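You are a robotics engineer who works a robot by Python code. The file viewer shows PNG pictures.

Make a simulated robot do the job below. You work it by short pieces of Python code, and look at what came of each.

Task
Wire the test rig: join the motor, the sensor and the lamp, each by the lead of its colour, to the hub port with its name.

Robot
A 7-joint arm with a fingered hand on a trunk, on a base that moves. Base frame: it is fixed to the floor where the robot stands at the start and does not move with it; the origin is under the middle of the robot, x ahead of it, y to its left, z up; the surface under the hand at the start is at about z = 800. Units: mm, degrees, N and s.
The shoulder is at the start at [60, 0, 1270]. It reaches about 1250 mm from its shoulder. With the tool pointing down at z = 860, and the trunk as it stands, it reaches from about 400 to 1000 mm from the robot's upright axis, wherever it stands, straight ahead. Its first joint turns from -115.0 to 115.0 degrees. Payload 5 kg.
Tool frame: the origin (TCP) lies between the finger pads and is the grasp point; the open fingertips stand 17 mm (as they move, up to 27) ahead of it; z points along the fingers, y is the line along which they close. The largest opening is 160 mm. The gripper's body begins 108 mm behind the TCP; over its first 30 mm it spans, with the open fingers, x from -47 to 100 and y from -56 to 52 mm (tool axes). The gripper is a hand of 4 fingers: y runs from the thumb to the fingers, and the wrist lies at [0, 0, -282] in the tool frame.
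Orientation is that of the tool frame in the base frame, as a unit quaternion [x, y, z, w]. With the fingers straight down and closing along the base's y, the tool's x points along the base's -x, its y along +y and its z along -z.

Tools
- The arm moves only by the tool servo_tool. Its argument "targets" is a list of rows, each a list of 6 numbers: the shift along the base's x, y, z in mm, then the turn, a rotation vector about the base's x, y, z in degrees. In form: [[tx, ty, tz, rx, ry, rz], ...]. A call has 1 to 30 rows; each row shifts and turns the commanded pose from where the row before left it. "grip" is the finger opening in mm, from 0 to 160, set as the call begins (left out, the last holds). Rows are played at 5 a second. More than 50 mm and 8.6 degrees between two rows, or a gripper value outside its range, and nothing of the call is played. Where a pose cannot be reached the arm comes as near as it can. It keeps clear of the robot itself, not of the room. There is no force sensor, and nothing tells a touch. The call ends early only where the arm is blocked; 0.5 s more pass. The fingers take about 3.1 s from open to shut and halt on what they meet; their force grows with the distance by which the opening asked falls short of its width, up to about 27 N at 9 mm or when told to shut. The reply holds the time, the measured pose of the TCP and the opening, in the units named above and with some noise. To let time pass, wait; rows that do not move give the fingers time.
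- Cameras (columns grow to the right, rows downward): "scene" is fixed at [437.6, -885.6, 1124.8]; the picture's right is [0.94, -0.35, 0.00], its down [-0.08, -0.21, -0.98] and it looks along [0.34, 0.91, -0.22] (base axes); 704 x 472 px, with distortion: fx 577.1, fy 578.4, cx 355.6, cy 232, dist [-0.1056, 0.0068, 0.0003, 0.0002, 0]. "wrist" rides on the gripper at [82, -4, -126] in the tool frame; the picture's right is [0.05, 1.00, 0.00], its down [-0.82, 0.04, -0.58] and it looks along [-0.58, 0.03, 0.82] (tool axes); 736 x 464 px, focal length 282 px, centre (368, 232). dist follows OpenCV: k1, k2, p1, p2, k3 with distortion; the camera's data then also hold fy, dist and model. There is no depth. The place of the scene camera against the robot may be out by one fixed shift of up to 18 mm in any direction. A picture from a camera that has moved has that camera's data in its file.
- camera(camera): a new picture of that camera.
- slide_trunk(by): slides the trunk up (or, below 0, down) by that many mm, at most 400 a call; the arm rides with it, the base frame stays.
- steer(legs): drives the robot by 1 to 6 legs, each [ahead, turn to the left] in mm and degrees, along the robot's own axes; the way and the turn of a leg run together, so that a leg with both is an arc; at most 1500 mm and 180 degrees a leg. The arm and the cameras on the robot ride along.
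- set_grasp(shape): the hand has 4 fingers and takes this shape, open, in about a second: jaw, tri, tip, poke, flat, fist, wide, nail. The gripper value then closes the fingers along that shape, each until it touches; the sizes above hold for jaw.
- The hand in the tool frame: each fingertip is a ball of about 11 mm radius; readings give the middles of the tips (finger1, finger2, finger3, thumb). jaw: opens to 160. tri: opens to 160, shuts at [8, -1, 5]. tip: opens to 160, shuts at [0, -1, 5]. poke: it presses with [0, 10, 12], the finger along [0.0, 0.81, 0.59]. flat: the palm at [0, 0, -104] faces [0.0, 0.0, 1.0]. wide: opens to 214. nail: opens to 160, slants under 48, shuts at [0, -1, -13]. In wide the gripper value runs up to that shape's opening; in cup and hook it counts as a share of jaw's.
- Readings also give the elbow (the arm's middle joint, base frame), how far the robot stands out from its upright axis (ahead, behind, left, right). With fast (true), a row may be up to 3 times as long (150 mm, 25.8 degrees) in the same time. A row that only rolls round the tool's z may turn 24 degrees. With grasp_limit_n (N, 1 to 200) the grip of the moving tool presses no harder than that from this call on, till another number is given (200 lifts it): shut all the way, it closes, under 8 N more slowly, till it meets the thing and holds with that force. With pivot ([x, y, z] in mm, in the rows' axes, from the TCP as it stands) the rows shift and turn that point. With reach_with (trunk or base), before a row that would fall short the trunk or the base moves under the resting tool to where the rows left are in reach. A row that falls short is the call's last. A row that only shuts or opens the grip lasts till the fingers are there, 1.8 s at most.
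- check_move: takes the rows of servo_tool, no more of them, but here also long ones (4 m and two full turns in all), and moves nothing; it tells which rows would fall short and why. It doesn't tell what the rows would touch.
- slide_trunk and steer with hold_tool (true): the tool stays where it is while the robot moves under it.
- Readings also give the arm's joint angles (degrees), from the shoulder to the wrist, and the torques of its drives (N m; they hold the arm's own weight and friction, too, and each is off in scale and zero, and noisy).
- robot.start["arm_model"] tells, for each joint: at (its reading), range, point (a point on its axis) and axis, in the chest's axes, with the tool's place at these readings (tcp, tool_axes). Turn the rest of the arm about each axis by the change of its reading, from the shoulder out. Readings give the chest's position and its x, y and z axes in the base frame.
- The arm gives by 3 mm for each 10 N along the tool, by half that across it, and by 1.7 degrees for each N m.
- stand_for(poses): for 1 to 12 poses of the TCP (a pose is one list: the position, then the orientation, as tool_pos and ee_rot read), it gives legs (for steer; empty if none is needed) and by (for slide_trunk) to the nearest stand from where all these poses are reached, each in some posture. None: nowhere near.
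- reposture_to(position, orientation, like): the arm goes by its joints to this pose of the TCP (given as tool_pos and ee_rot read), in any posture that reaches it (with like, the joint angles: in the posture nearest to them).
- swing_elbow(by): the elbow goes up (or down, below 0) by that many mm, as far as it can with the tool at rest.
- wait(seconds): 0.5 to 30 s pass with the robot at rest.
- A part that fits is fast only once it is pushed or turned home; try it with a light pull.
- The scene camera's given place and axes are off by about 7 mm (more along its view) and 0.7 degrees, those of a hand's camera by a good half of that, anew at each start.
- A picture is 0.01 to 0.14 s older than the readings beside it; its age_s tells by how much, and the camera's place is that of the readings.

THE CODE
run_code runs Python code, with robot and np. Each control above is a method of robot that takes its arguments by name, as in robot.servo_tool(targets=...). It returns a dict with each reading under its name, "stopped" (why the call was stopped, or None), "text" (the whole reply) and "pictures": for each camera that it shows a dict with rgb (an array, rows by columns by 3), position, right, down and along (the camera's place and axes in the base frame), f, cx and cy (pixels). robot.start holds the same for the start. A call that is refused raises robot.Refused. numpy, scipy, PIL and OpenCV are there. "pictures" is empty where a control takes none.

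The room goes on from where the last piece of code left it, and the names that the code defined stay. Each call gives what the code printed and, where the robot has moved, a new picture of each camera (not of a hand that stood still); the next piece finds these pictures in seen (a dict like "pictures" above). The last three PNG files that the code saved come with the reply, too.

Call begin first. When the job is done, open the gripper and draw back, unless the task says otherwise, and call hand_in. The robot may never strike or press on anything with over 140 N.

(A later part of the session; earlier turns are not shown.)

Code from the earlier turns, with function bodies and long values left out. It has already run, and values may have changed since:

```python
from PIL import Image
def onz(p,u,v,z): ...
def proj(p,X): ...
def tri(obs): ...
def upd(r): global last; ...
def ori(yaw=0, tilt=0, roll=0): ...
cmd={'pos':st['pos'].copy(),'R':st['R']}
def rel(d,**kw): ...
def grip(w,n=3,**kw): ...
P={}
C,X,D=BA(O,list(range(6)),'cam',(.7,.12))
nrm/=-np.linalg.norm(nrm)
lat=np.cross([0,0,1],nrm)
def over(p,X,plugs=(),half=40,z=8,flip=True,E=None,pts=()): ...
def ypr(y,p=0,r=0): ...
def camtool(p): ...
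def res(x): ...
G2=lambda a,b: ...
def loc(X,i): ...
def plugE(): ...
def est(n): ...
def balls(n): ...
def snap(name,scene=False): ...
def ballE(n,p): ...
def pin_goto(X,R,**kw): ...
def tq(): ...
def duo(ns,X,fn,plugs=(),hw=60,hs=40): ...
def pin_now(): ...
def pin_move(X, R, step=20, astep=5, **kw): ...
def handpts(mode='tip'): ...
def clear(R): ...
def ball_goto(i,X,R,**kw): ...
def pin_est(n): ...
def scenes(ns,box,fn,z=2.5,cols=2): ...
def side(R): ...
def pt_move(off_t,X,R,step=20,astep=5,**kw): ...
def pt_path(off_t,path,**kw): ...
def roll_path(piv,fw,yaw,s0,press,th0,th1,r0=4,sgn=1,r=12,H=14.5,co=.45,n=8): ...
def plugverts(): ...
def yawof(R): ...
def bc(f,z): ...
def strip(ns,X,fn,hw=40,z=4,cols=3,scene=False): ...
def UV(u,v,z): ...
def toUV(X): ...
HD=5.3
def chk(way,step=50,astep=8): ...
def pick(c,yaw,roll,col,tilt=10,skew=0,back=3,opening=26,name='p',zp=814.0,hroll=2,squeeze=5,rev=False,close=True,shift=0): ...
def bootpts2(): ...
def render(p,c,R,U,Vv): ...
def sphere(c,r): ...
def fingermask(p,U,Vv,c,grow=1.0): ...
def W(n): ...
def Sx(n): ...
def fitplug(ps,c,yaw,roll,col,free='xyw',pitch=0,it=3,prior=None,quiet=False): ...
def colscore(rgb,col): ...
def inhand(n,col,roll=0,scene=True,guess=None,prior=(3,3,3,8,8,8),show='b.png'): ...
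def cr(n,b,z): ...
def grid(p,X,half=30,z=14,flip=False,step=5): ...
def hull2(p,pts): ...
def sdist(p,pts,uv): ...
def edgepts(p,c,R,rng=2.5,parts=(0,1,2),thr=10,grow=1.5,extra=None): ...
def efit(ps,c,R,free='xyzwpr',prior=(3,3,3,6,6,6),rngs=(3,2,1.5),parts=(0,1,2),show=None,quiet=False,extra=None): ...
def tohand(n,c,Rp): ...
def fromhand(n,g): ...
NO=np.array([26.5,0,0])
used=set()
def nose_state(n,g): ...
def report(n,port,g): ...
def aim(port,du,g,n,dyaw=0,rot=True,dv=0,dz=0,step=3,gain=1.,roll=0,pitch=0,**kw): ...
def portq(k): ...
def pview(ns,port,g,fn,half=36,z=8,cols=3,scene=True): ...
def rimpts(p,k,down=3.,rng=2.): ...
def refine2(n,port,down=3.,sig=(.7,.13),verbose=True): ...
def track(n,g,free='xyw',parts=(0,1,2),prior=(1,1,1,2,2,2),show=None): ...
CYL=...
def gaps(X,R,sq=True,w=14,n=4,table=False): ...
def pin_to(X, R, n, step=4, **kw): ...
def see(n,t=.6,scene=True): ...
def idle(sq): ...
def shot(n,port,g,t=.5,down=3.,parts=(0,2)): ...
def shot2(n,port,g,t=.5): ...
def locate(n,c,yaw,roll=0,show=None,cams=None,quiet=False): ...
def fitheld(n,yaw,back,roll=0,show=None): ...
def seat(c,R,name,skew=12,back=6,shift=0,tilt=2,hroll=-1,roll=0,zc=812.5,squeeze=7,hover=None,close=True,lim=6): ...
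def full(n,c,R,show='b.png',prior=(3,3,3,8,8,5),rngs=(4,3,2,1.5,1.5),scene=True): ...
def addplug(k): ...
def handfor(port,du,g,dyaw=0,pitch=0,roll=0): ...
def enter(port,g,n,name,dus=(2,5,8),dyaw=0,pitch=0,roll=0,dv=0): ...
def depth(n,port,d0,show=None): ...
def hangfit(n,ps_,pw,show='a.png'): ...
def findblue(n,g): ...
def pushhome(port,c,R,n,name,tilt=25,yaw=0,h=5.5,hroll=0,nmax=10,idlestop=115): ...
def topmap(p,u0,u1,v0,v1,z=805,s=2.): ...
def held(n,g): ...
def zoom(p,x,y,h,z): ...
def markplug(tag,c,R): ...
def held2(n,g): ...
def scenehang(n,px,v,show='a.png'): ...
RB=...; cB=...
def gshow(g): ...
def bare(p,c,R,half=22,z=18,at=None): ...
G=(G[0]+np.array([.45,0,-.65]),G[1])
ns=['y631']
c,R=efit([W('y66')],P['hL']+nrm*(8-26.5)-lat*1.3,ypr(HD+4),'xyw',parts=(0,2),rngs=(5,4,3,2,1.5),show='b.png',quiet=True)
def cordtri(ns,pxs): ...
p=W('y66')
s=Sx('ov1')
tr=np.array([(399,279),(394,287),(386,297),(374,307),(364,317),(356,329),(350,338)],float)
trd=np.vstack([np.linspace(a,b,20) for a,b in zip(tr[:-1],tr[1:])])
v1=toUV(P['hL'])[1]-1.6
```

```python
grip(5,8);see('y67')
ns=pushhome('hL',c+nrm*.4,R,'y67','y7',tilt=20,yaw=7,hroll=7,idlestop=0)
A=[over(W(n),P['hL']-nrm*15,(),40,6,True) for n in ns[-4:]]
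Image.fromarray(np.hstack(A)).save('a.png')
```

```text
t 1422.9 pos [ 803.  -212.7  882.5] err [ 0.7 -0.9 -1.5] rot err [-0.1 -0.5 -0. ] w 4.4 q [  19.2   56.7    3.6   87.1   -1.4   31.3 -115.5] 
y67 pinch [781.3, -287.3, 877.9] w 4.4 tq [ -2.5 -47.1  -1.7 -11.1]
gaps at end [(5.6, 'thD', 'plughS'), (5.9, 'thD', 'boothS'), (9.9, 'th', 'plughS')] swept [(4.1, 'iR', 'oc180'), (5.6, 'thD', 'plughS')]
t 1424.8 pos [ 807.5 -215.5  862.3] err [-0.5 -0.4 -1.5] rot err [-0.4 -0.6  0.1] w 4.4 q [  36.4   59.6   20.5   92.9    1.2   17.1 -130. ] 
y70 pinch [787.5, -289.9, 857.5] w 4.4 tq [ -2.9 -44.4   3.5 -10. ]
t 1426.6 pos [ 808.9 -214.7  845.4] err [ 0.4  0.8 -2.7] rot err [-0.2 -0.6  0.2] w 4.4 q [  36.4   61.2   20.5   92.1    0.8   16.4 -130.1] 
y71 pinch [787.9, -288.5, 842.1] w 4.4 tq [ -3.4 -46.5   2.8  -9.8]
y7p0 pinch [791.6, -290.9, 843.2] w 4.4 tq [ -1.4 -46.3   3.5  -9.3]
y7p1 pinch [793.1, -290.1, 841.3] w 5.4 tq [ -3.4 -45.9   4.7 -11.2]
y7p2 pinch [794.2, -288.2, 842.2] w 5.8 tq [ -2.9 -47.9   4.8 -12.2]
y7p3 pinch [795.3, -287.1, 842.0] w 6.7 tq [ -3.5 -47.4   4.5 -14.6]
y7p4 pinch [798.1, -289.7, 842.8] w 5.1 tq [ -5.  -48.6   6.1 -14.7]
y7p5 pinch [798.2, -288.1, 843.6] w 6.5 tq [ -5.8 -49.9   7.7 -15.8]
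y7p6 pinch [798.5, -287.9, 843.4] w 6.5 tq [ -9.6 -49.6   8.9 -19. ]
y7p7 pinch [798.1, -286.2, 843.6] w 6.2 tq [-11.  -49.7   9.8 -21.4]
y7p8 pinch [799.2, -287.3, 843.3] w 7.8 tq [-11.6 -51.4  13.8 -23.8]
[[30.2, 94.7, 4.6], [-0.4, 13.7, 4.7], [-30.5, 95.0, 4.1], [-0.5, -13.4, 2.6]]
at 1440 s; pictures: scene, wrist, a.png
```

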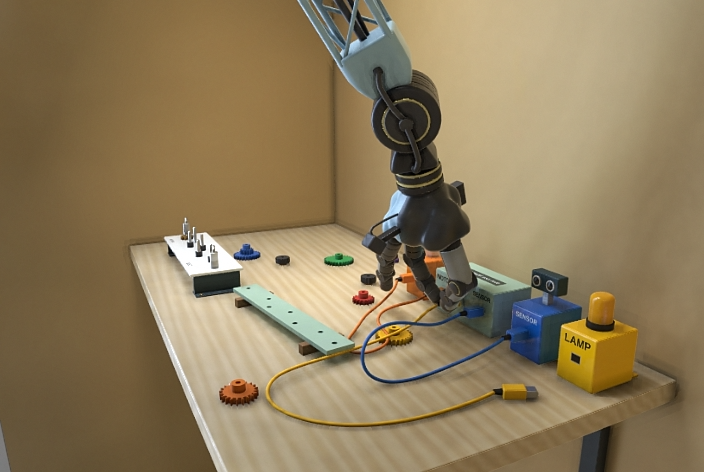

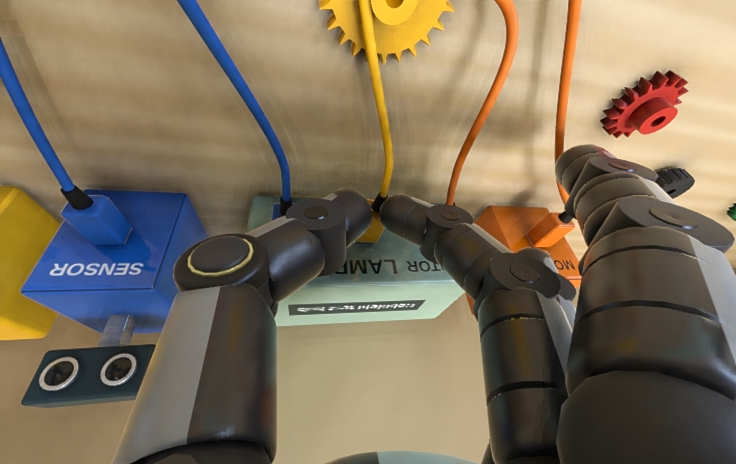

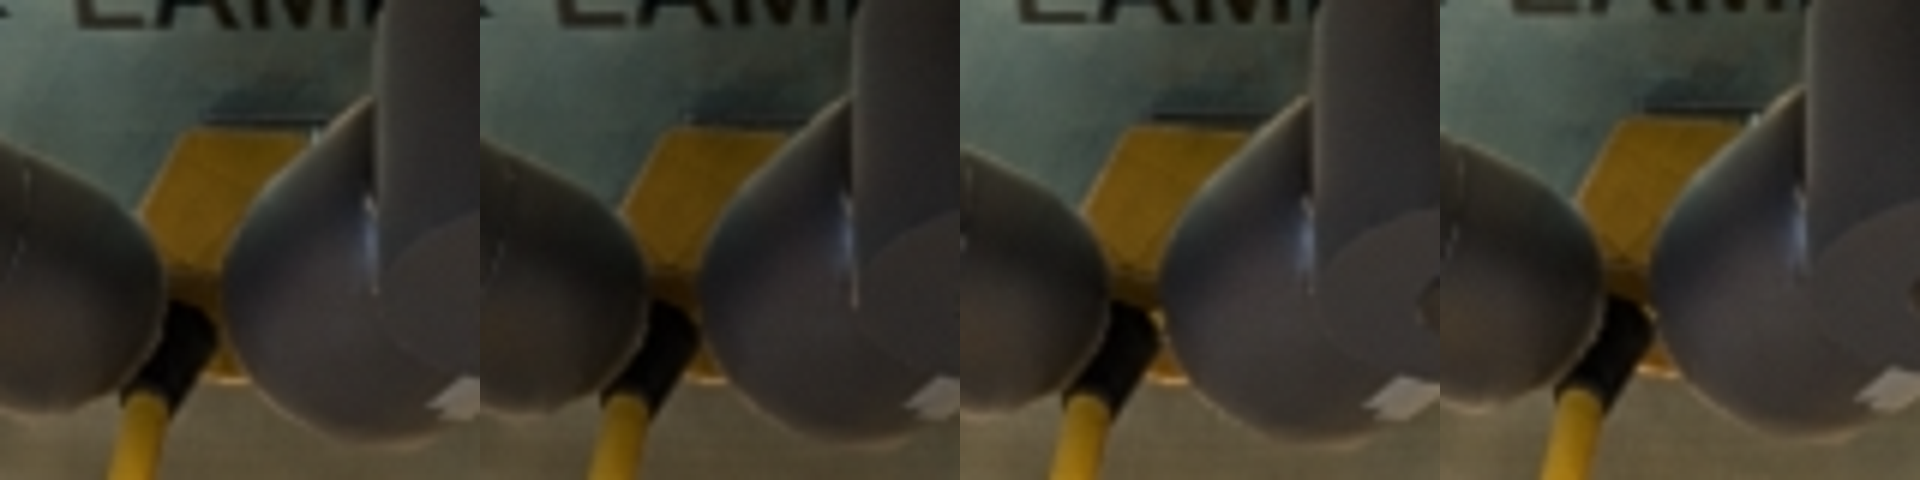

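```python
print(toUV(pin_now()))
rel(-nrm*12,step=3,quiet=True);see('y80')
rel(-nrm*6+np.array([0,0,16]),step=4,quiet=True);grip(36,4)
pin_move(UV(778,-286,882),ori(HD+2,5,0),step=6);see('y81')
c,R=efit([W('y81')],P['hL']+nrm*(11-26.5),ypr(HD),'xyw',parts=(0,2),rngs=(5,4,3,2,1.5),quiet=True)
print(toUV(c+R.apply(NO))-toUV(P['hL']),yawof(R)-HD)
c2,R2=efit([W('y81'),Sx('y81')],c,R,'xyzwp',parts=(0,2),rngs=(3,2,1.5),show='b.png')
print(toUV(c2+R2.apply(NO))-toUV(P['hL']))
Image.fromarray(np.hstack([bare(Sx('y81'),P[k]+nrm*(dd-26.5),ypr(HD),20,18) for k,dd in(('hL',11),('hS',14))])).save('a.png')
```

```text
[ 808.1 -286.7  841.7]
y80 pinch [796.8, -286.9, 842.1] w 3.8 tq [ -4.5 -44.3   2.5  -9.9]
t 1445.2 pos [ 812.6 -214.3  861.1] err [ 1.2 -1.8 -1.5] rot err [-0.2 -0.6  0.1] w 36.5 q [  36.1   59.8   20.4   92.4    1.4   17.3 -129.9] 
t 1446.9 pos [ 800.9 -211.   883.7] err [ 0.4  1.  -3.5] rot err [-0.  -0.7 -0.1] w 36.5 q [  18.6   56.1    2.7   87.9    0.2   30.8 -114.7] 
y81 pinch [779.0, -285.9, 880.4] w 36.5 tq [ -2.2 -47.5  -1.1 -12.3]
[ 8.8 -1.5  0. ] -5.486146477508759
efit uv [814.89, -284.67, 836.63] ypr [-0.5, -2.2, 0.0] n [140, 68] med 0.15
[ 9.  -1.6  0.7]
at 1447 s; pictures: scene, wrist, b.png, a.png
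```

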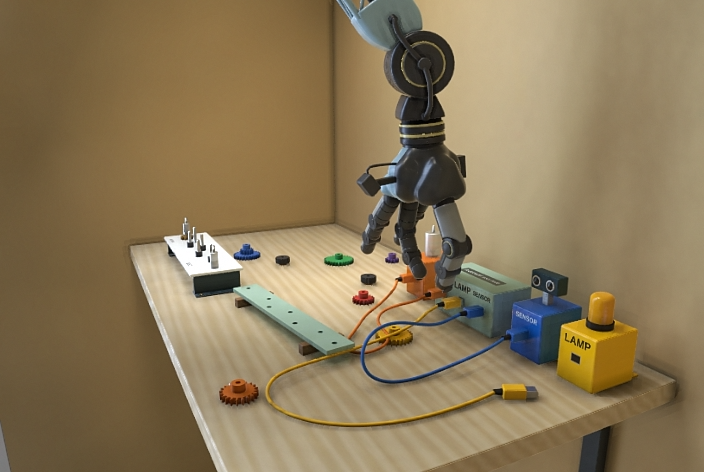

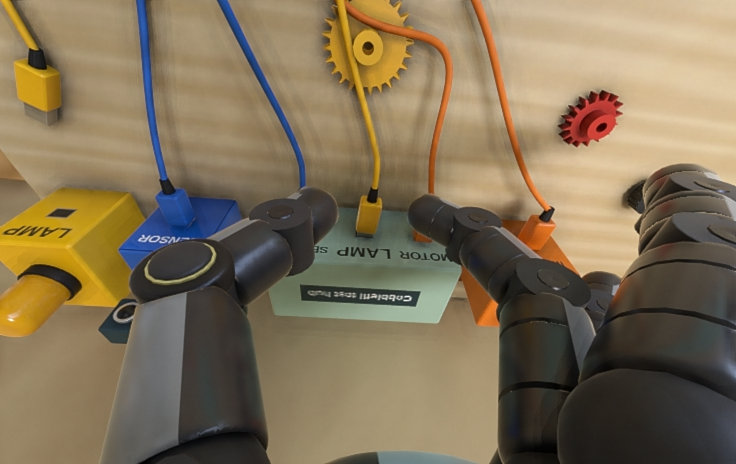

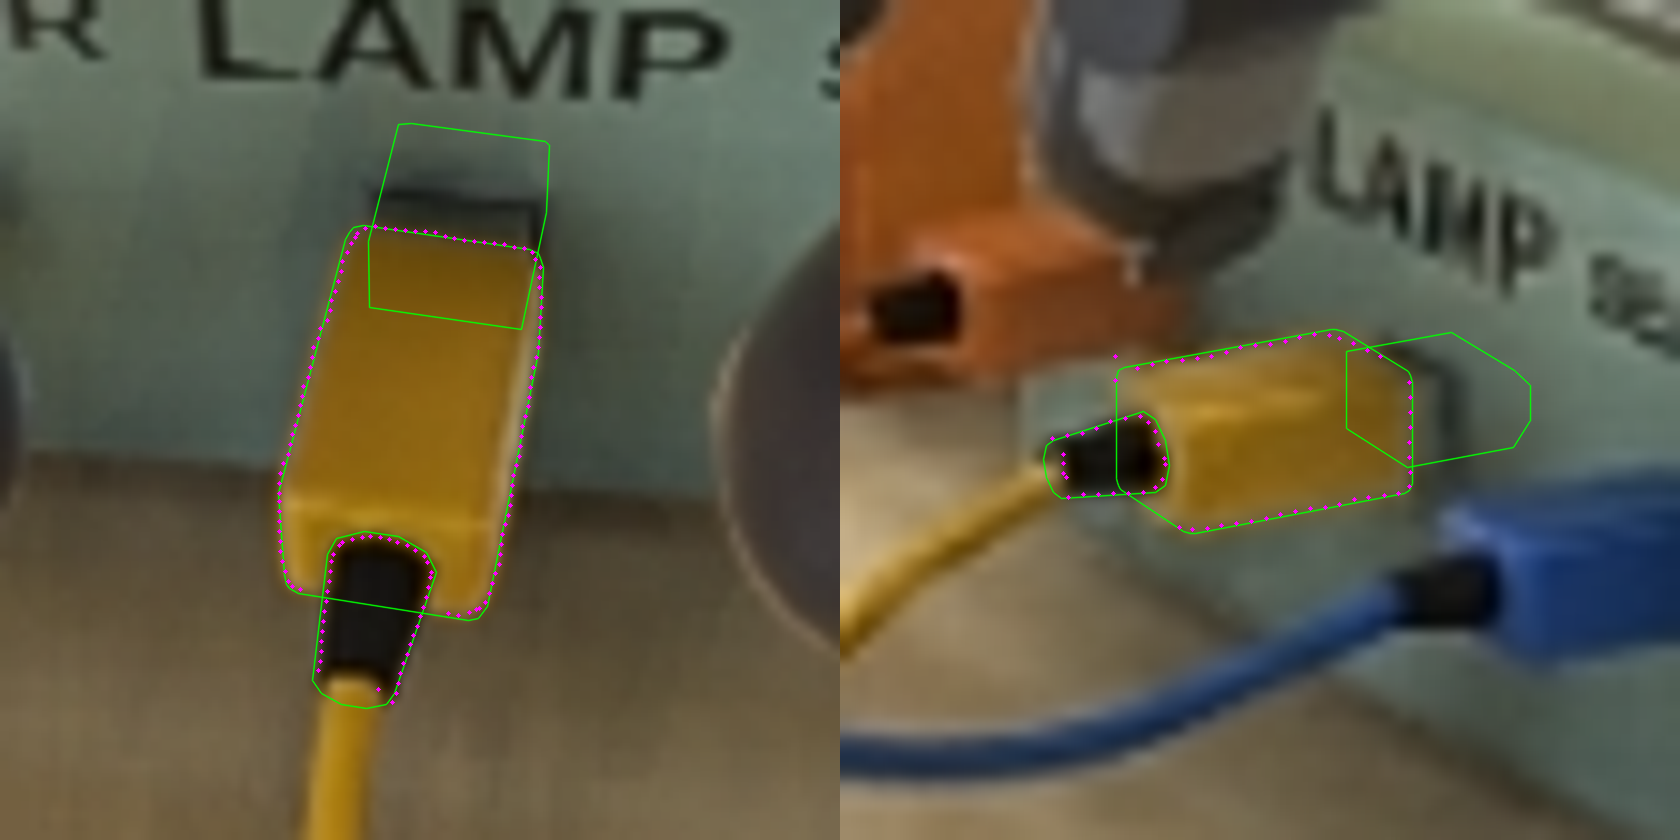

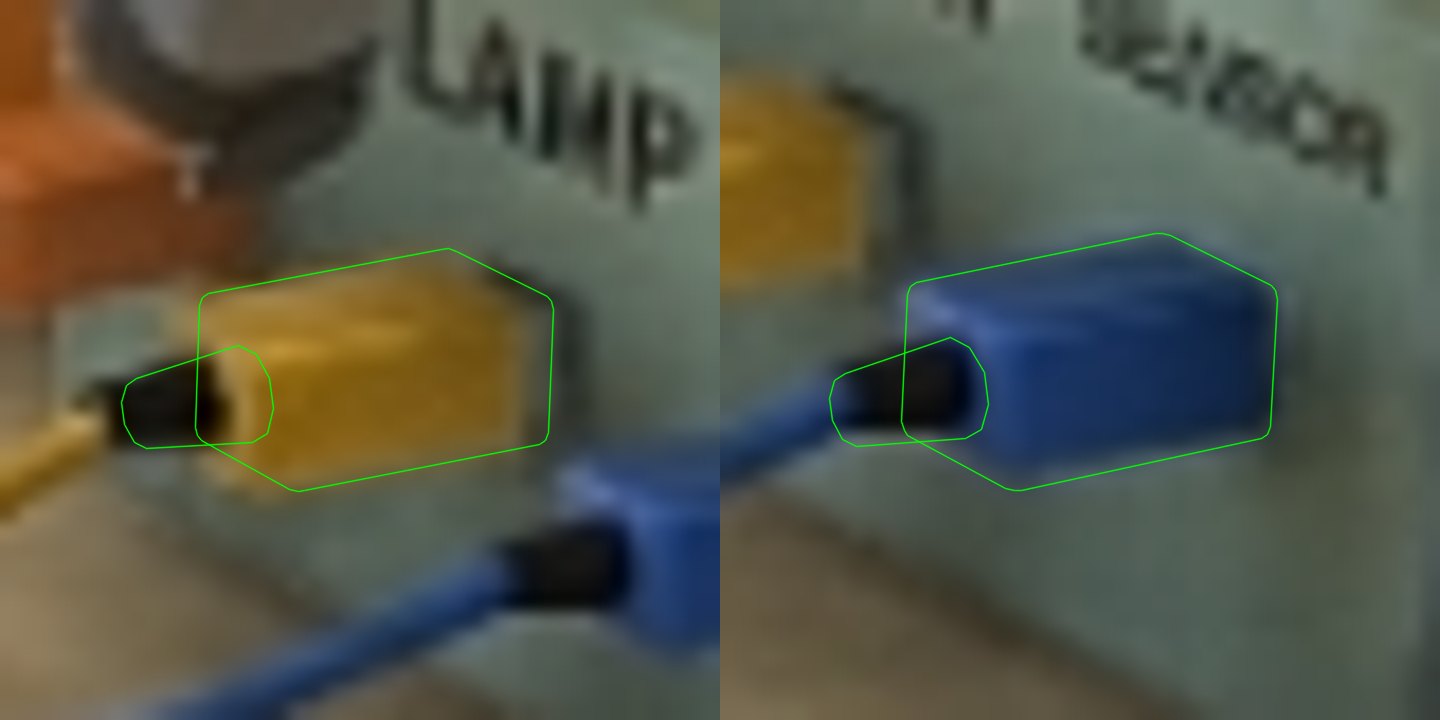

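```python
def pushhome2(port,c,R,n,name,tilt=22,yaw=4.5,h=5.,hroll=5,nmax=10,voff=-2.9,lim=13):
    Rg=ori(HD+yaw,tilt,hroll);v1=toUV(P[port])[1]+voff;v0=toUV(c+R.apply([-16,0,0]))[1]+voff;u0=toUV(c)[0]-25
    print('gaps swept',gaps(UV(801.5,v1,837+h),Rg,True,5,n=3),'v0',v0,'v1',v1)
    pin_to(UV(u0,v0,858),Rg,n,step=6);see(name+'0')
    pin_to(UV(u0,v0,837+h-.3),Rg,name+'0',step=4);see(name+'1');n=name+'1';t0=tq()[3];ns=[n]
    for i in range(nmax):
        q=toUV(pin_est(n));f=np.clip((q[0]+2-(u0+3))/4.,0,1);v=v0+(v1-v0)*f
        rel(nrm*(3. if i==0 else 2.)+(lat*np.clip(v-q[1],-2.5,2.5)+np.array([0,0,np.clip(837+h-q[2],-2,2)]))*.5,step=1.8,quiet=True)
        n=name+'p%d'%i;see(n,.5);ns.append(n);q=toUV(pin_est(n))
        if q[0]>803.2 or tq()[3]<t0-lim or (q[0]>800.5 and tq()[3]<t0-10.5): break
    print(last['fingertips']);return ns
grip(5,8);see('y82')
ns=pushhome2('hL',c,R,'y82','y9_')
A=[over(W(n),P['hL']-nrm*15,(),36,5,True) for n in ns[-10:]]
while len(A)<10: A.append(A[-1]*0)
Image.fromarray(np.vstack([np.hstack(A[:5]),np.hstack(A[5:])])).save('a.png')
```

```text
t 1450.3 pos [ 801.  -211.   883.7] err [ 0.5  1.  -3.5] rot err [-0.1 -0.6  0. ] w 4.3 q [  18.6   56.1    2.7   87.9    0.2   30.8 -114.7] 
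y82 pinch [779.0, -286.0, 880.5] w 4.3 tq [ -3.3 -45.9  -1.2 -11.6]
gaps swept [(-1.9, 'iR', 'oc180'), (3.5, 'iF', 'Mbox'), (4.8, 'iFm', 'Mbox')] v0 -286.06777457817066 v1 -288.66420999204456
t 1452.6 pos [ 808.8 -212.1  861.7] err [-0.9 -0.3 -2.7] rot err [-0.  -0.6  0.3] w 4.3 q [  35.7   58.7   19.9   95.4    1.7   12.1 -128.2] 
y9_0 pinch [788.6, -285.2, 858.1] w 4.3 tq [ -2.7 -44.4   3.2  -9.4]
t 1454.7 pos [ 810.7 -214.3  846.3] err [-0.3 -1.7 -1.7] rot err [ 0.1 -0.6  0.3] w 4.0 q [  35.8   60.5   19.9   94.4    1.2   11.5 -128.3] 
y9_1 pinch [789.3, -287.2, 842.5] w 4.9 tq [ -2.7 -44.7   4.   -9.8]
y9_p0 pinch [793.7, -287.4, 841.9] w 4.5 tq [ -1.2 -44.3   3.1  -9.1]
y9_p1 pinch [796.5, -287.6, 841.2] w 4.0 tq [ -2.8 -44.6   4.1  -9.9]
y9_p2 pinch [796.7, -286.1, 841.8] w 5.0 tq [ -2.  -46.1   3.5 -11.3]
y9_p3 pinch [796.8, -287.6, 841.4] w 5.0 tq [ -2.5 -47.4   4.6 -15.3]
y9_p4 pinch [797.5, -287.3, 842.8] w 5.8 tq [ -3.8 -49.2   5.2 -17.7]
y9_p5 pinch [798.8, -288.1, 842.6] w 4.0 tq [ -3.4 -47.9   5.5 -16.4]
y9_p6 pinch [801.3, -289.6, 843.8] w 5.0 tq [ -3.2 -48.    5.5 -17.2]
y9_p7 pinch [801.6, -289.6, 843.3] w 4.9 tq [ -5.  -49.1   6.2 -19.6]
y9_p8 pinch [801.1, -287.6, 842.6] w 5.3 tq [ -6.1 -49.2   8.8 -20.6]
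[[29.5, 123.6, -15.1], [0.1, 12.7, 5.9], [-29.6, 125.5, -14.6], [-0.5, -13.9, 3.7]]
at 1466 s; pictures: scene, wrist, a.png
```

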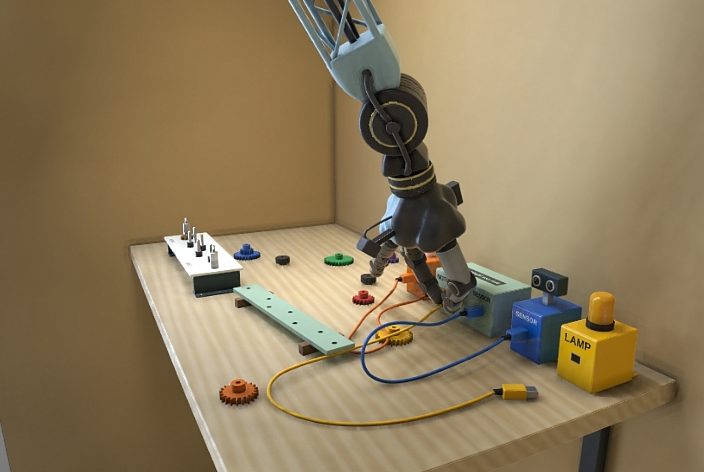

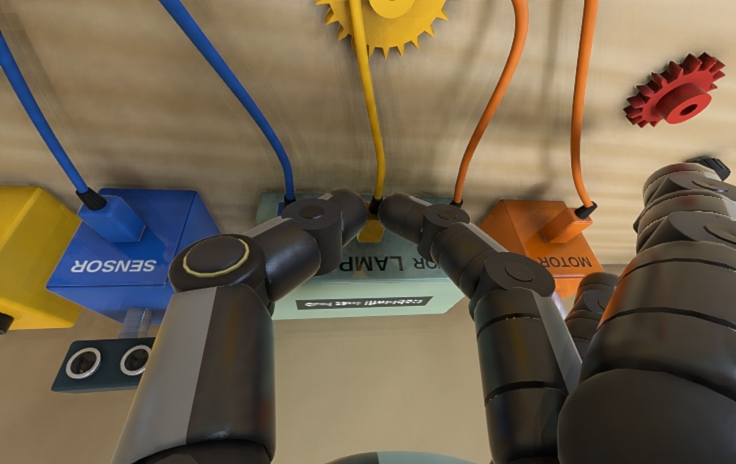

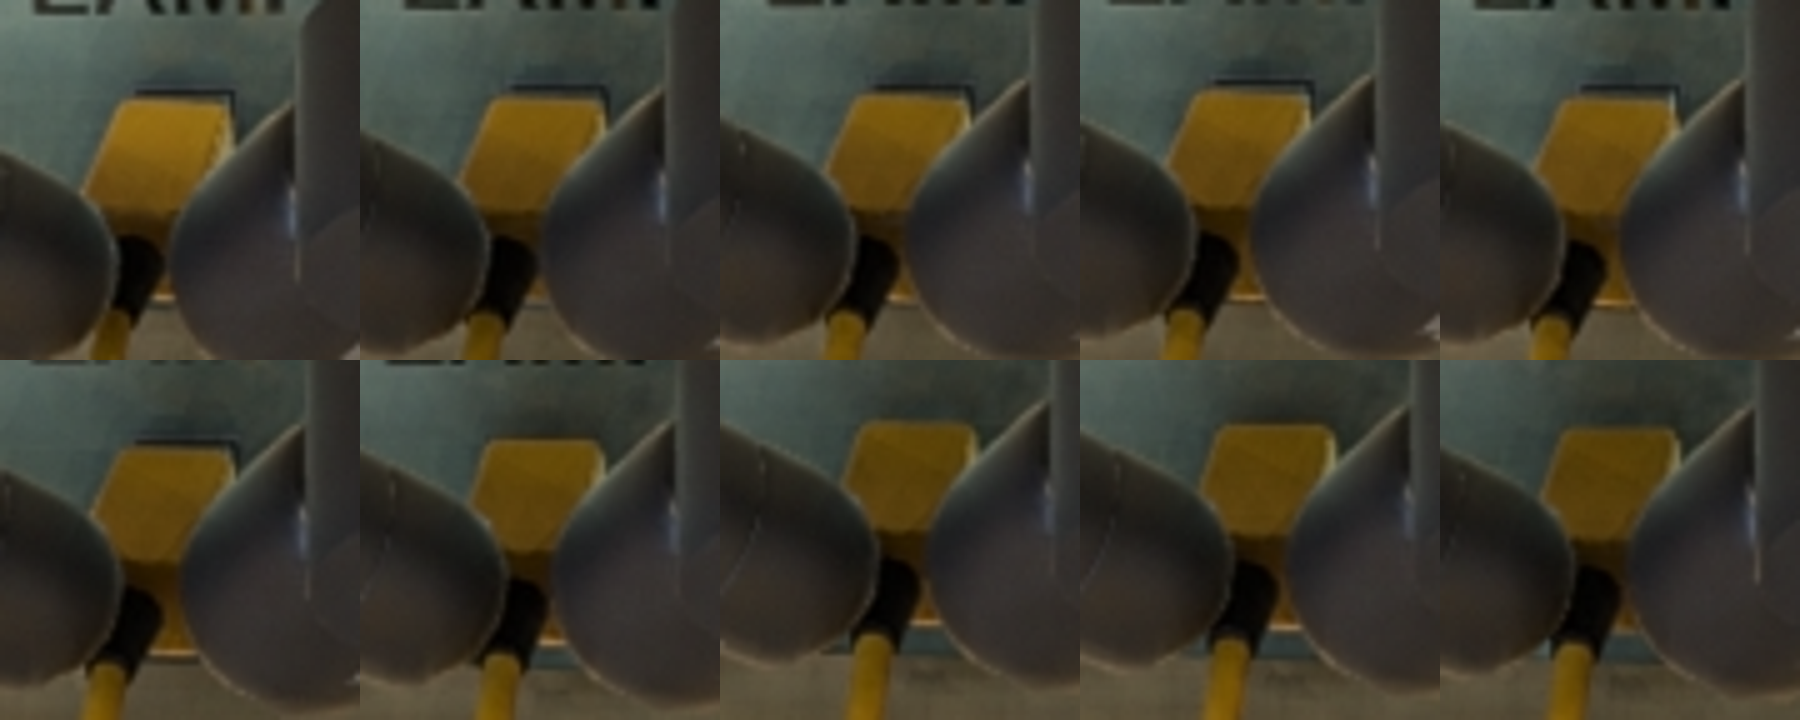

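```python
rel(-nrm*14,step=3,quiet=True)
rel(-nrm*5+np.array([0,0,16]),step=4,quiet=True);grip(36,4)
pin_move(UV(778,-286,882),ori(HD+2,5,0),step=6);see('ya0')
c,R=depth('ya0','hL',14)
c2,R2=efit([W('ya0'),Sx('ya0')],c,R,'xyzwp',parts=(0,2),rngs=(3,2,1.5),show='b.png')
print(toUV(c2+R2.apply(NO))-toUV(P['hL']))
addplug('hL')
pin_move(UV(740,-400,930),ori(HD,0,0),step=15);pin_move(UV(725,-480,900),ori(HD-14,0,2),step=15);see('ya1')
cB,RB=locate('ya1',cB,yawof(RB),0,show='a.png')
```

```text
t 1470.7 pos [ 811.6 -217.   859.8] err [ 0.4 -2.3 -2.6] rot err [ 0.1 -0.7  0.2] w 36.5 q [  36.2   59.1   20.3   95.     0.6   12.  -127.4] 
t 1472.4 pos [ 800.2 -211.9  883.9] err [-0.3  0.1 -3.3] rot err [ 0.1 -0.6  0. ] w 36.5 q [  18.1   56.2    1.8   87.6    1.7   31.2 -115.9] 
ya0 pinch [779.7, -288.1, 880.1] w 36.5 tq [ -1.1 -47.6  -2.8 -12.3]
ya0 depth 13.49 dv -2.23 yaw -0.8
efit uv [818.89, -287.61, 837.42] ypr [4.6, 0.3, 0.0] n [140, 70] med 0.19
[13.1 -2.2  0.3]
t 1475.4 pos [ 772.7 -329.8  930.9] err [-1.  -0.8 -4.3] rot err [-0.1 -0.6  0.1] w 36.5 q [  24.6   55.3   -0.5   81.2    0.9   42.9 -120.9] 
t 1477.0 pos [ 767.7 -410.2  902.2] err [ 1.3 -0.  -3. ] rot err [ 0.1 -0.6  0.5] w 37.2 q [  30.2   61.1   -1.3   73.     4.6   46.4 -115.9] 
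ya1 pinch [726.7, -480.3, 897.9] w 37.2 tq [ -2.6 -50.8  -3.4 -13.2]
efit uv [753.02, -493.18, 809.2] ypr [-23.7, 0.0, 0.0] n [158] med 0.16
at 1478 s; pictures: scene, wrist, b.png, a.png
```

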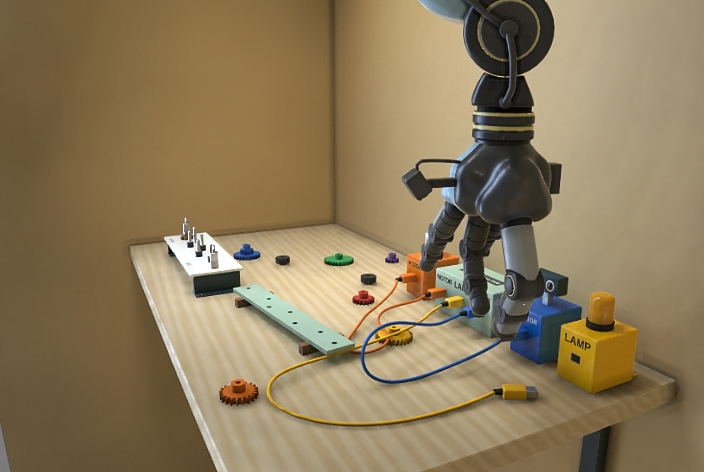

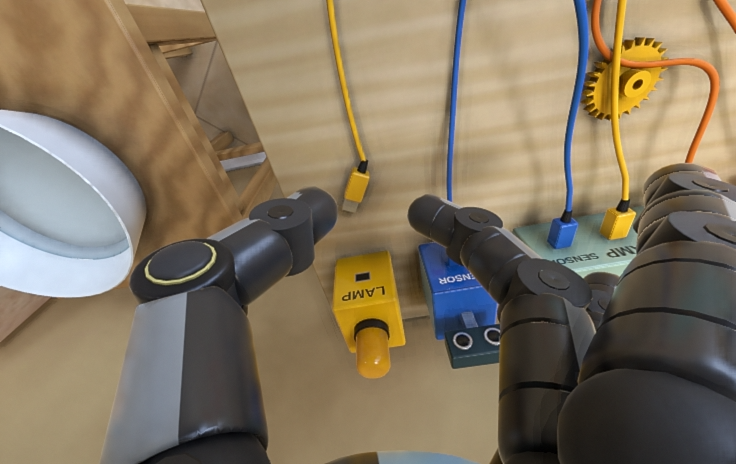

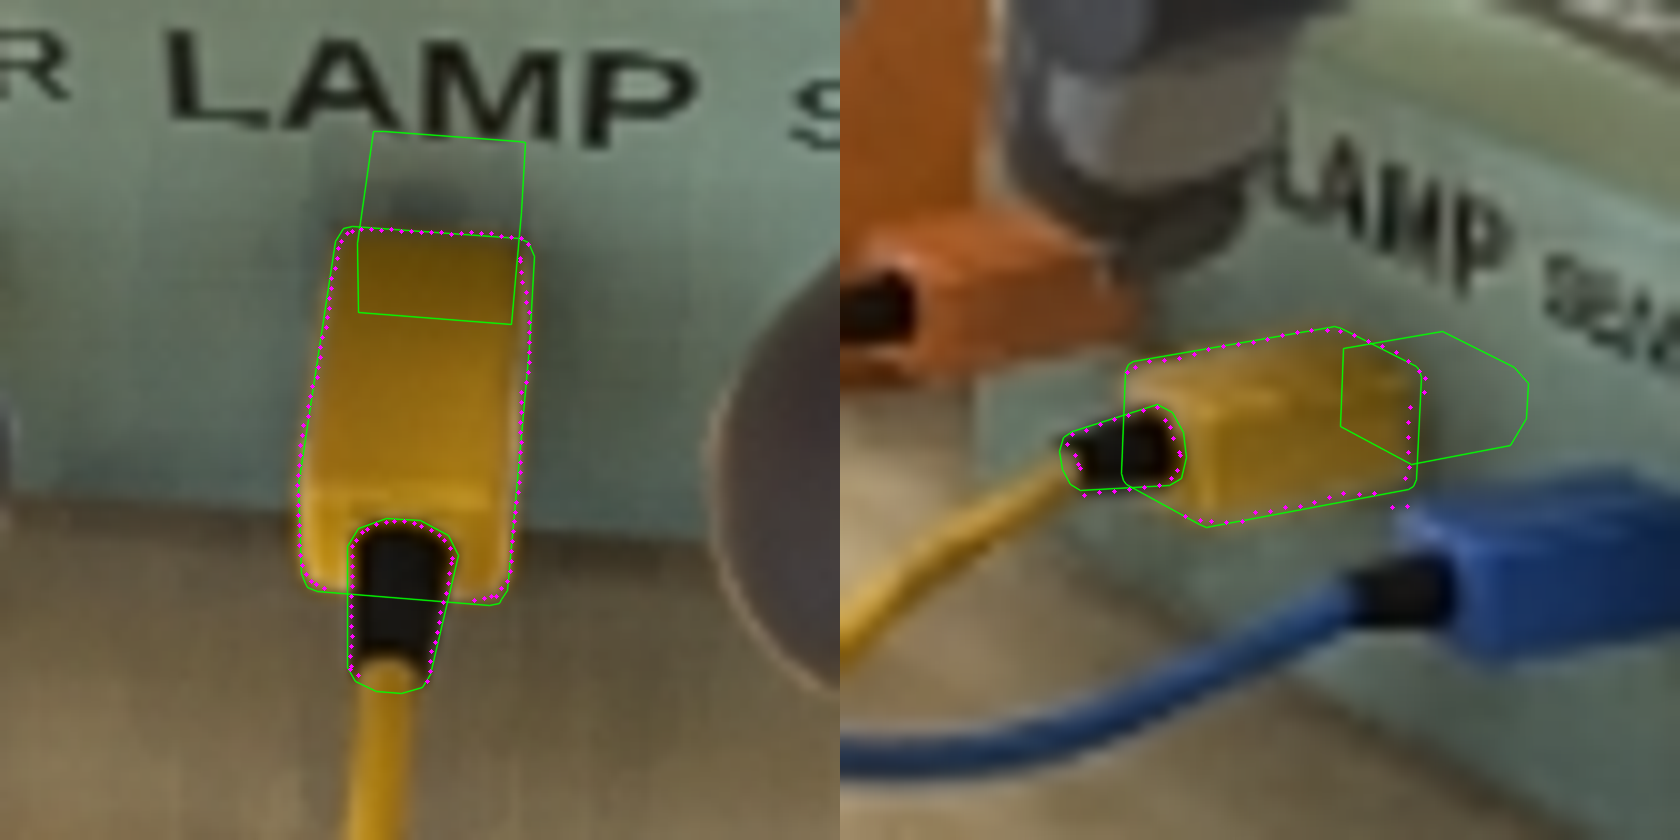

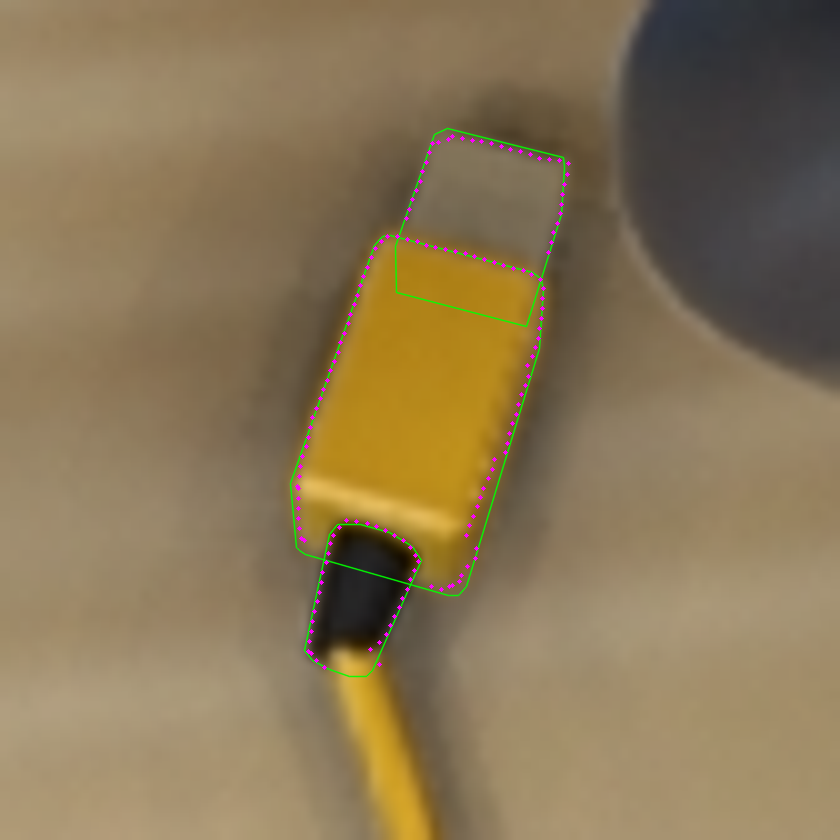

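```python
for k in [k for k in CYL if k.startswith('ply')]: del CYL[k]
# blue cord near S and hS from two views
p=W('ya1');s=Sx('ya1')
for nm,trace,pxs in (('bs',[(503,338),(490,346),(470,359),(450,368),(430,375),(410,380),(390,383)],[(449,195),(451,150),(454,100),(458,50),(462,10)]),
                     ('bh',[(459,316),(448,321),(432,324),(415,323),(398,322),(384,325),(372,334)],[(569,205),(569,170),(573,130),(580,90),(584,50)])):
    tr=np.array(trace,float);trd=np.vstack([np.linspace(a,b,20) for a,b in zip(tr[:-1],tr[1:])])
    for px in pxs:
        zs=np.arange(803,875,.5);Xs=np.array([onz(p,*px,z) for z in zs]);dd=np.linalg.norm(proj(s,Xs)[:,None]-trd[None],axis=2).min(1);q=toUV(Xs[dd.argmin()]);print(nm,np.round(q),round(dd.min(),1))
        CYL[nm+str(px[1])]=(q[0],q[1],3,q[2]+2)
for sk in (16,20):
  for hr,tl in ((3,1),(-1,2)):
    Rg=ori(yawof(RB)+sk,tl,hr);X=cB-side(RB)[0]*5.5;X[2]=813.5
    print(sk,hr,gaps(X,Rg,True,14,n=5),gaps(X,Rg,False,26,n=2))
```

```text
bs [ 769. -422.  828.] 0.1
bs [ 738. -416.  814.] 0.1
bs [ 704. -411.  806.] 0.5
bs [ 674. -407.  803.] 0.5
bs [ 653. -404.  804.] 0.2
bh [ 797. -326.  832.] 0.1
bh [ 764. -334.  832.] 0.1
bh [ 729. -343.  841.] 0.1
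bh [ 702. -351.  850.] 0.3
bh [ 681. -359.  857.] 0.2
16 3 [(-2.3, 'iFd', 'bootS'), (-1.9, 'iFd', 'plugS'), (5.9, 'iF', 'plugS'), (7.9, 'iF', 'bootS'), (13.1, 'iR', 'bh130')] [(12.4, 'fD', 'bs195'), (13.1, 'iR', 'bh130')]
16 -1 [(-2.0, 'iFd', 'bootS'), (-1.1, 'iFd', 'plugS'), (10.4, 'iF', 'plugS'), (12.0, 'iR', 'bh130'), (12.6, 'iF', 'bootS')] [(10.9, 'fD', 'bs195'), (12.0, 'iR', 'bh130')]
20 3 [(1.4, 'iFd', 'bootS'), (4.7, 'iFd', 'plugS'), (8.6, 'iR', 'bh130'), (10.9, 'iF', 'bootS'), (11.6, 'iF', 'plugS')] [(8.6, 'iR', 'bh130'), (13.2, 'fD', 'bs195')]
20 -1 [(2.2, 'iFd', 'bootS'), (5.6, 'iFd', 'plugS'), (7.2, 'iR', 'bh130'), (12.9, 'iR', 'bs150'), (14.1, 'iRd', 'bh130')] [(7.2, 'iR', 'bh130'), (11.7, 'fD', 'bs195')]
at 1478 s; pictures: none, as the robot has not moved
```

```python
Rg=ori(yawof(RB)+18.5,1,3);X=cB-side(RB)[0]*4.7
grip(26,3)
pin_to(np.r_[X[:2],845],Rg,'ya1',step=10);see('ya2')
cB,RB=locate('ya2',cB,yawof(RB),0)
G=seat(cB,RB,'yb',skew=18.5,back=4.7,shift=0,hroll=3,tilt=1,zc=812.7,hover='ya2')
G=full('yb3',*fromhand('yb3',G),show='a.png');print(gshow(G))
```

```text
t 1478.9 pos [ 767.8 -410.4  902. ] err [ 1.4 -0.2 -3.2] rot err [ 0.  -0.7  0.2] w 26.1 q [  30.1   61.1   -1.4   73.     4.7   46.3 -115.4] 
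t 1480.6 pos [ 790.4 -418.8  848.6] err [ 1.1 -0.  -3.7] rot err [-0.2 -0.7  0.3] w 25.9 q [  31.4   67.6    0.7   66.3    3.8   45.8 -118.9] 
ya2 pinch [749.1, -491.2, 844.8] w 25.9 tq [ -2.2 -52.4  -2.  -14.5]
efit uv [753.6, -493.35, 809.2] ypr [-24.1, 0.0, 0.0] n [193] med 0.1
gaps [(-0.9, 'iFd', 'bootS'), (0.5, 'iFd', 'plugS'), (7.6, 'iF', 'plugS')]
t 1483.3 pos [ 789.2 -418.7  824.6] err [-0.5 -0.1 -4. ] rot err [-0.1 -0.7  0.2] w 25.9 q [  31.4   69.6    0.8   65.6    3.8   44.5 -118.4] 
yb1 pinch [747.8, -490.2, 820.6] w 25.9 tq [ -2.3 -51.6  -1.8 -13.8]
efit uv [753.35, -493.35, 809.2] ypr [-23.9, 0.0, 0.0] n [220] med 0.09
t 1484.9 pos [ 790.  -420.7  819.3] err [-1.3 -1.4 -1.4] rot err [-0.5 -0.7  0.1] w 25.8 q [  31.3   70.3    0.6   64.8    3.6   44.5 -118.2] 
yb2 pinch [749.6, -492.4, 815.3] w 25.9 tq [ -2.3 -47.3  -2.3 -11.7]
efit uv [753.7, -493.45, 809.2] ypr [-23.8, 0.0, 0.0] n [225] med 0.11
pinch in plug [-4.1 -1.   6.1]
t 1487.6 pos [ 789.7 -421.8  820. ] err [-1.6 -2.5 -0.7] rot err [-0.5 -0.8  0.1] w 10.8 q [  31.3   70.3    0.6   64.8    3.5   44.5 -118.2] 
yb3 pinch [748.4, -493.4, 816.4] w 10.8 tq [ -3.8 -45.9  -0.5 -10.1]
[[30.0, 102.4, 2.1], [0.1, 15.5, 5.6], [-30.3, 97.2, 4.1], [0.1, -18.7, 3.9]]
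efit uv [753.7, -495.24, 809.2] ypr [-14.9, 0.0, 0.0] n [165] med 0.16
pinch in plug [-5.6 -0.1  7.2] skew 9.5 balls z [816.7 816.9]
efit uv [753.39, -495.26, 809.67] ypr [-14.9, 0.7, -1.9] n [164, 27] med 0.1
pinch in plug [-5.4 -0.2  6.6] skew 9.5 balls [[-8.2, 16.0, 7.5], [-2.6, -17.7, 6.6]]
([-5.1, -2.2, 12.0], [-9.6, 2.0, -4.7])
at 1489 s; pictures: scene, wrist, b.png, a.png
```

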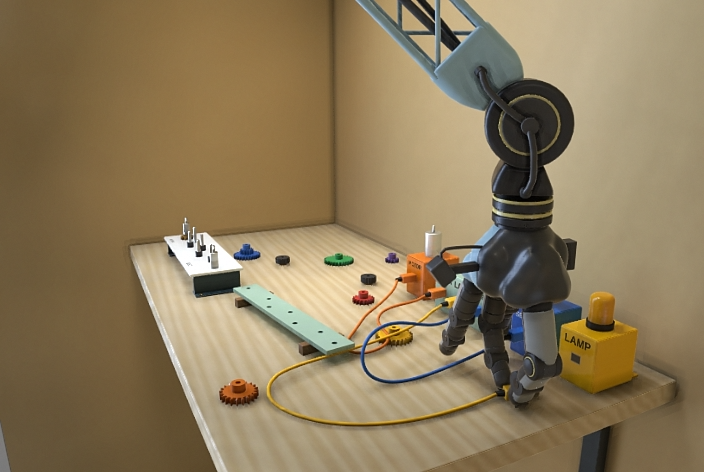

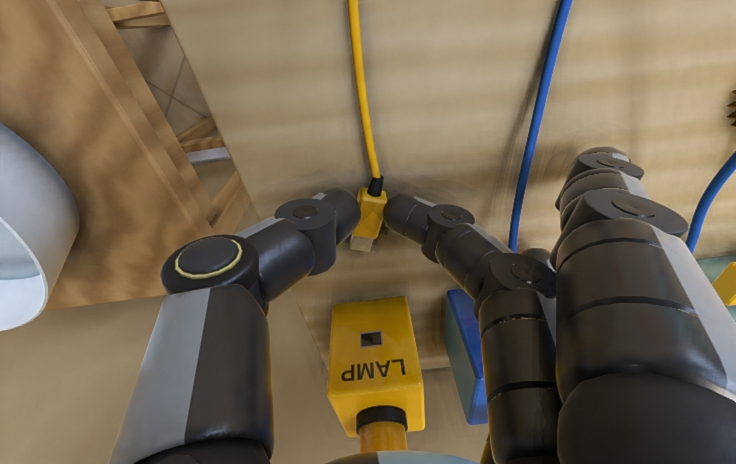

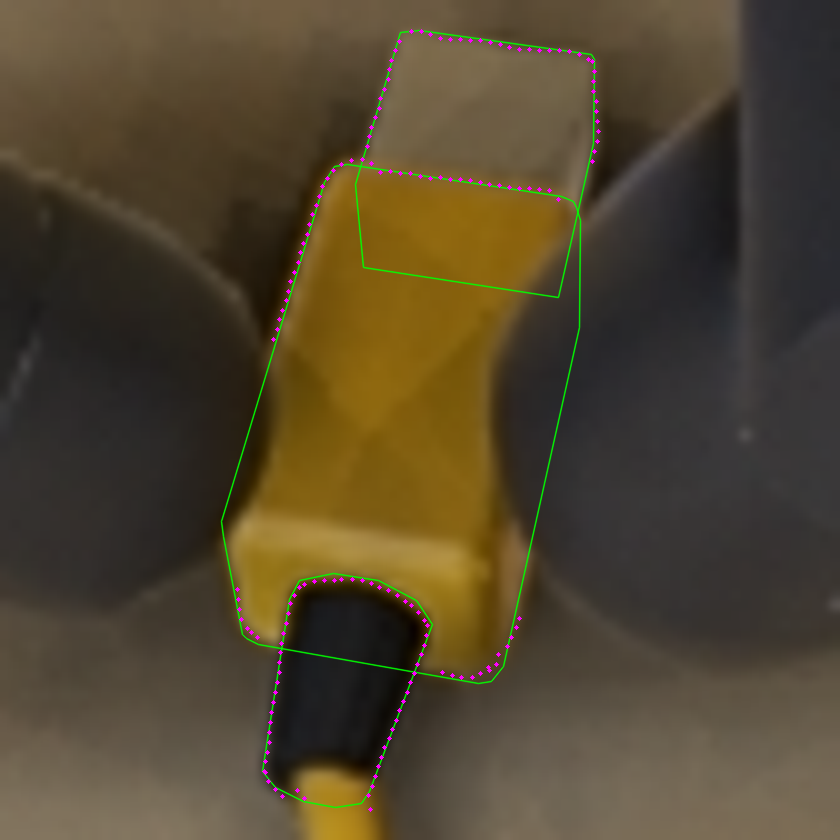

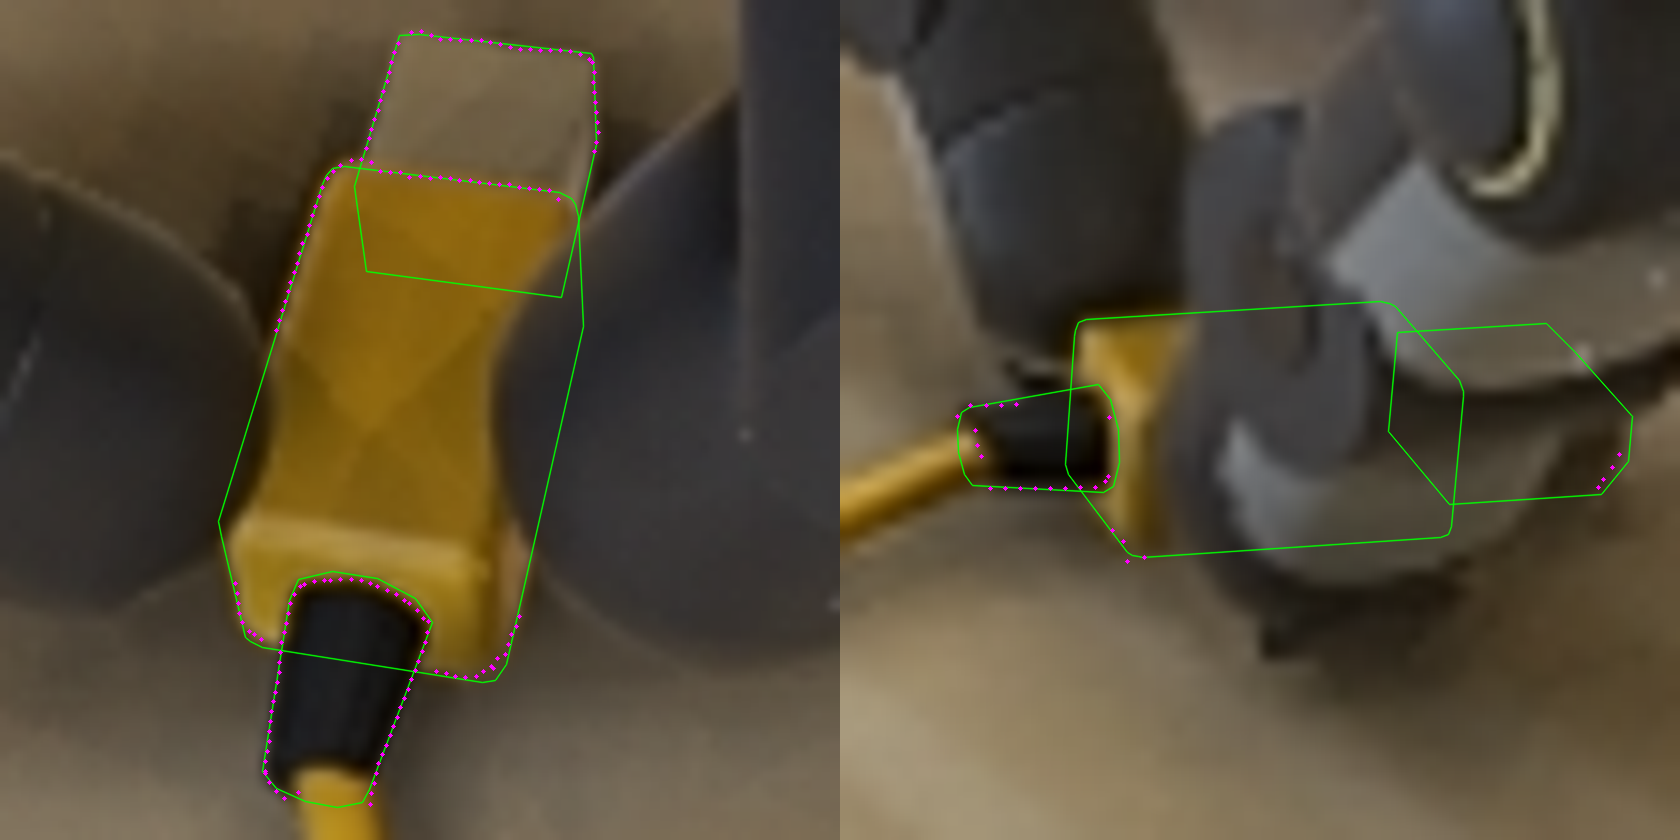

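```python
grip(7,2,grasp_limit_n=9)
rel(np.array([0,0,8.]),step=2.5,quiet=True);see('yc0');G=full('yc0',*fromhand('yc0',G),prior=(2,2,2,5,5,5),show=None);print(gshow(G))
rel(np.array([0,0,16.])-nrm*8,step=4,quiet=True);see('yc1');print(last['fingertips']);G=full('yc1',*fromhand('yc1',G),prior=(2,2,2,5,5,5),show='a.png');print(gshow(G))
```

```text
t 1489.3 pos [ 789.7 -421.7  819.9] err [-1.6 -2.4 -0.8] rot err [-0.5 -0.8  0.2] w 10.9 q [  31.3   70.3    0.6   64.8    3.5   44.5 -118.2] 
yc0 pinch [749.9, -492.2, 821.1] w 10.9 tq [ -2.9 -51.8  -2.1 -14.4]
efit uv [754.66, -493.88, 814.77] ypr [-14.2, 1.0, -1.6] n [160, 27] med 0.1
pinch in plug [-5.2 -0.2  6.2] skew 8.7 balls [[-7.8, 16.1, 7.0], [-2.8, -17.3, 6.8]]
([-4.8, -2.1, 11.6], [-8.8, 2.3, -4.7])
yc1 pinch [741.5, -492.0, 836.8] w 10.9 tq [ -2.  -51.7  -2.2 -13.3]
[[30.0, 102.4, 2.1], [0.1, 15.5, 5.6], [-30.3, 97.2, 4.1], [0.2, -18.2, 3.3]]
efit uv [746.0, -493.66, 830.74] ypr [-14.2, 0.7, -1.1] n [163, 45] med 0.13
pinch in plug [-4.9 -0.1  6. ] skew 8.8 balls [[-7.5, 16.2, 6.7], [-2.5, -17.2, 6.7]]
([-4.6, -2.1, 11.4], [-8.9, 2.1, -4.4])
at 1493 s; pictures: scene, wrist, a.png
```

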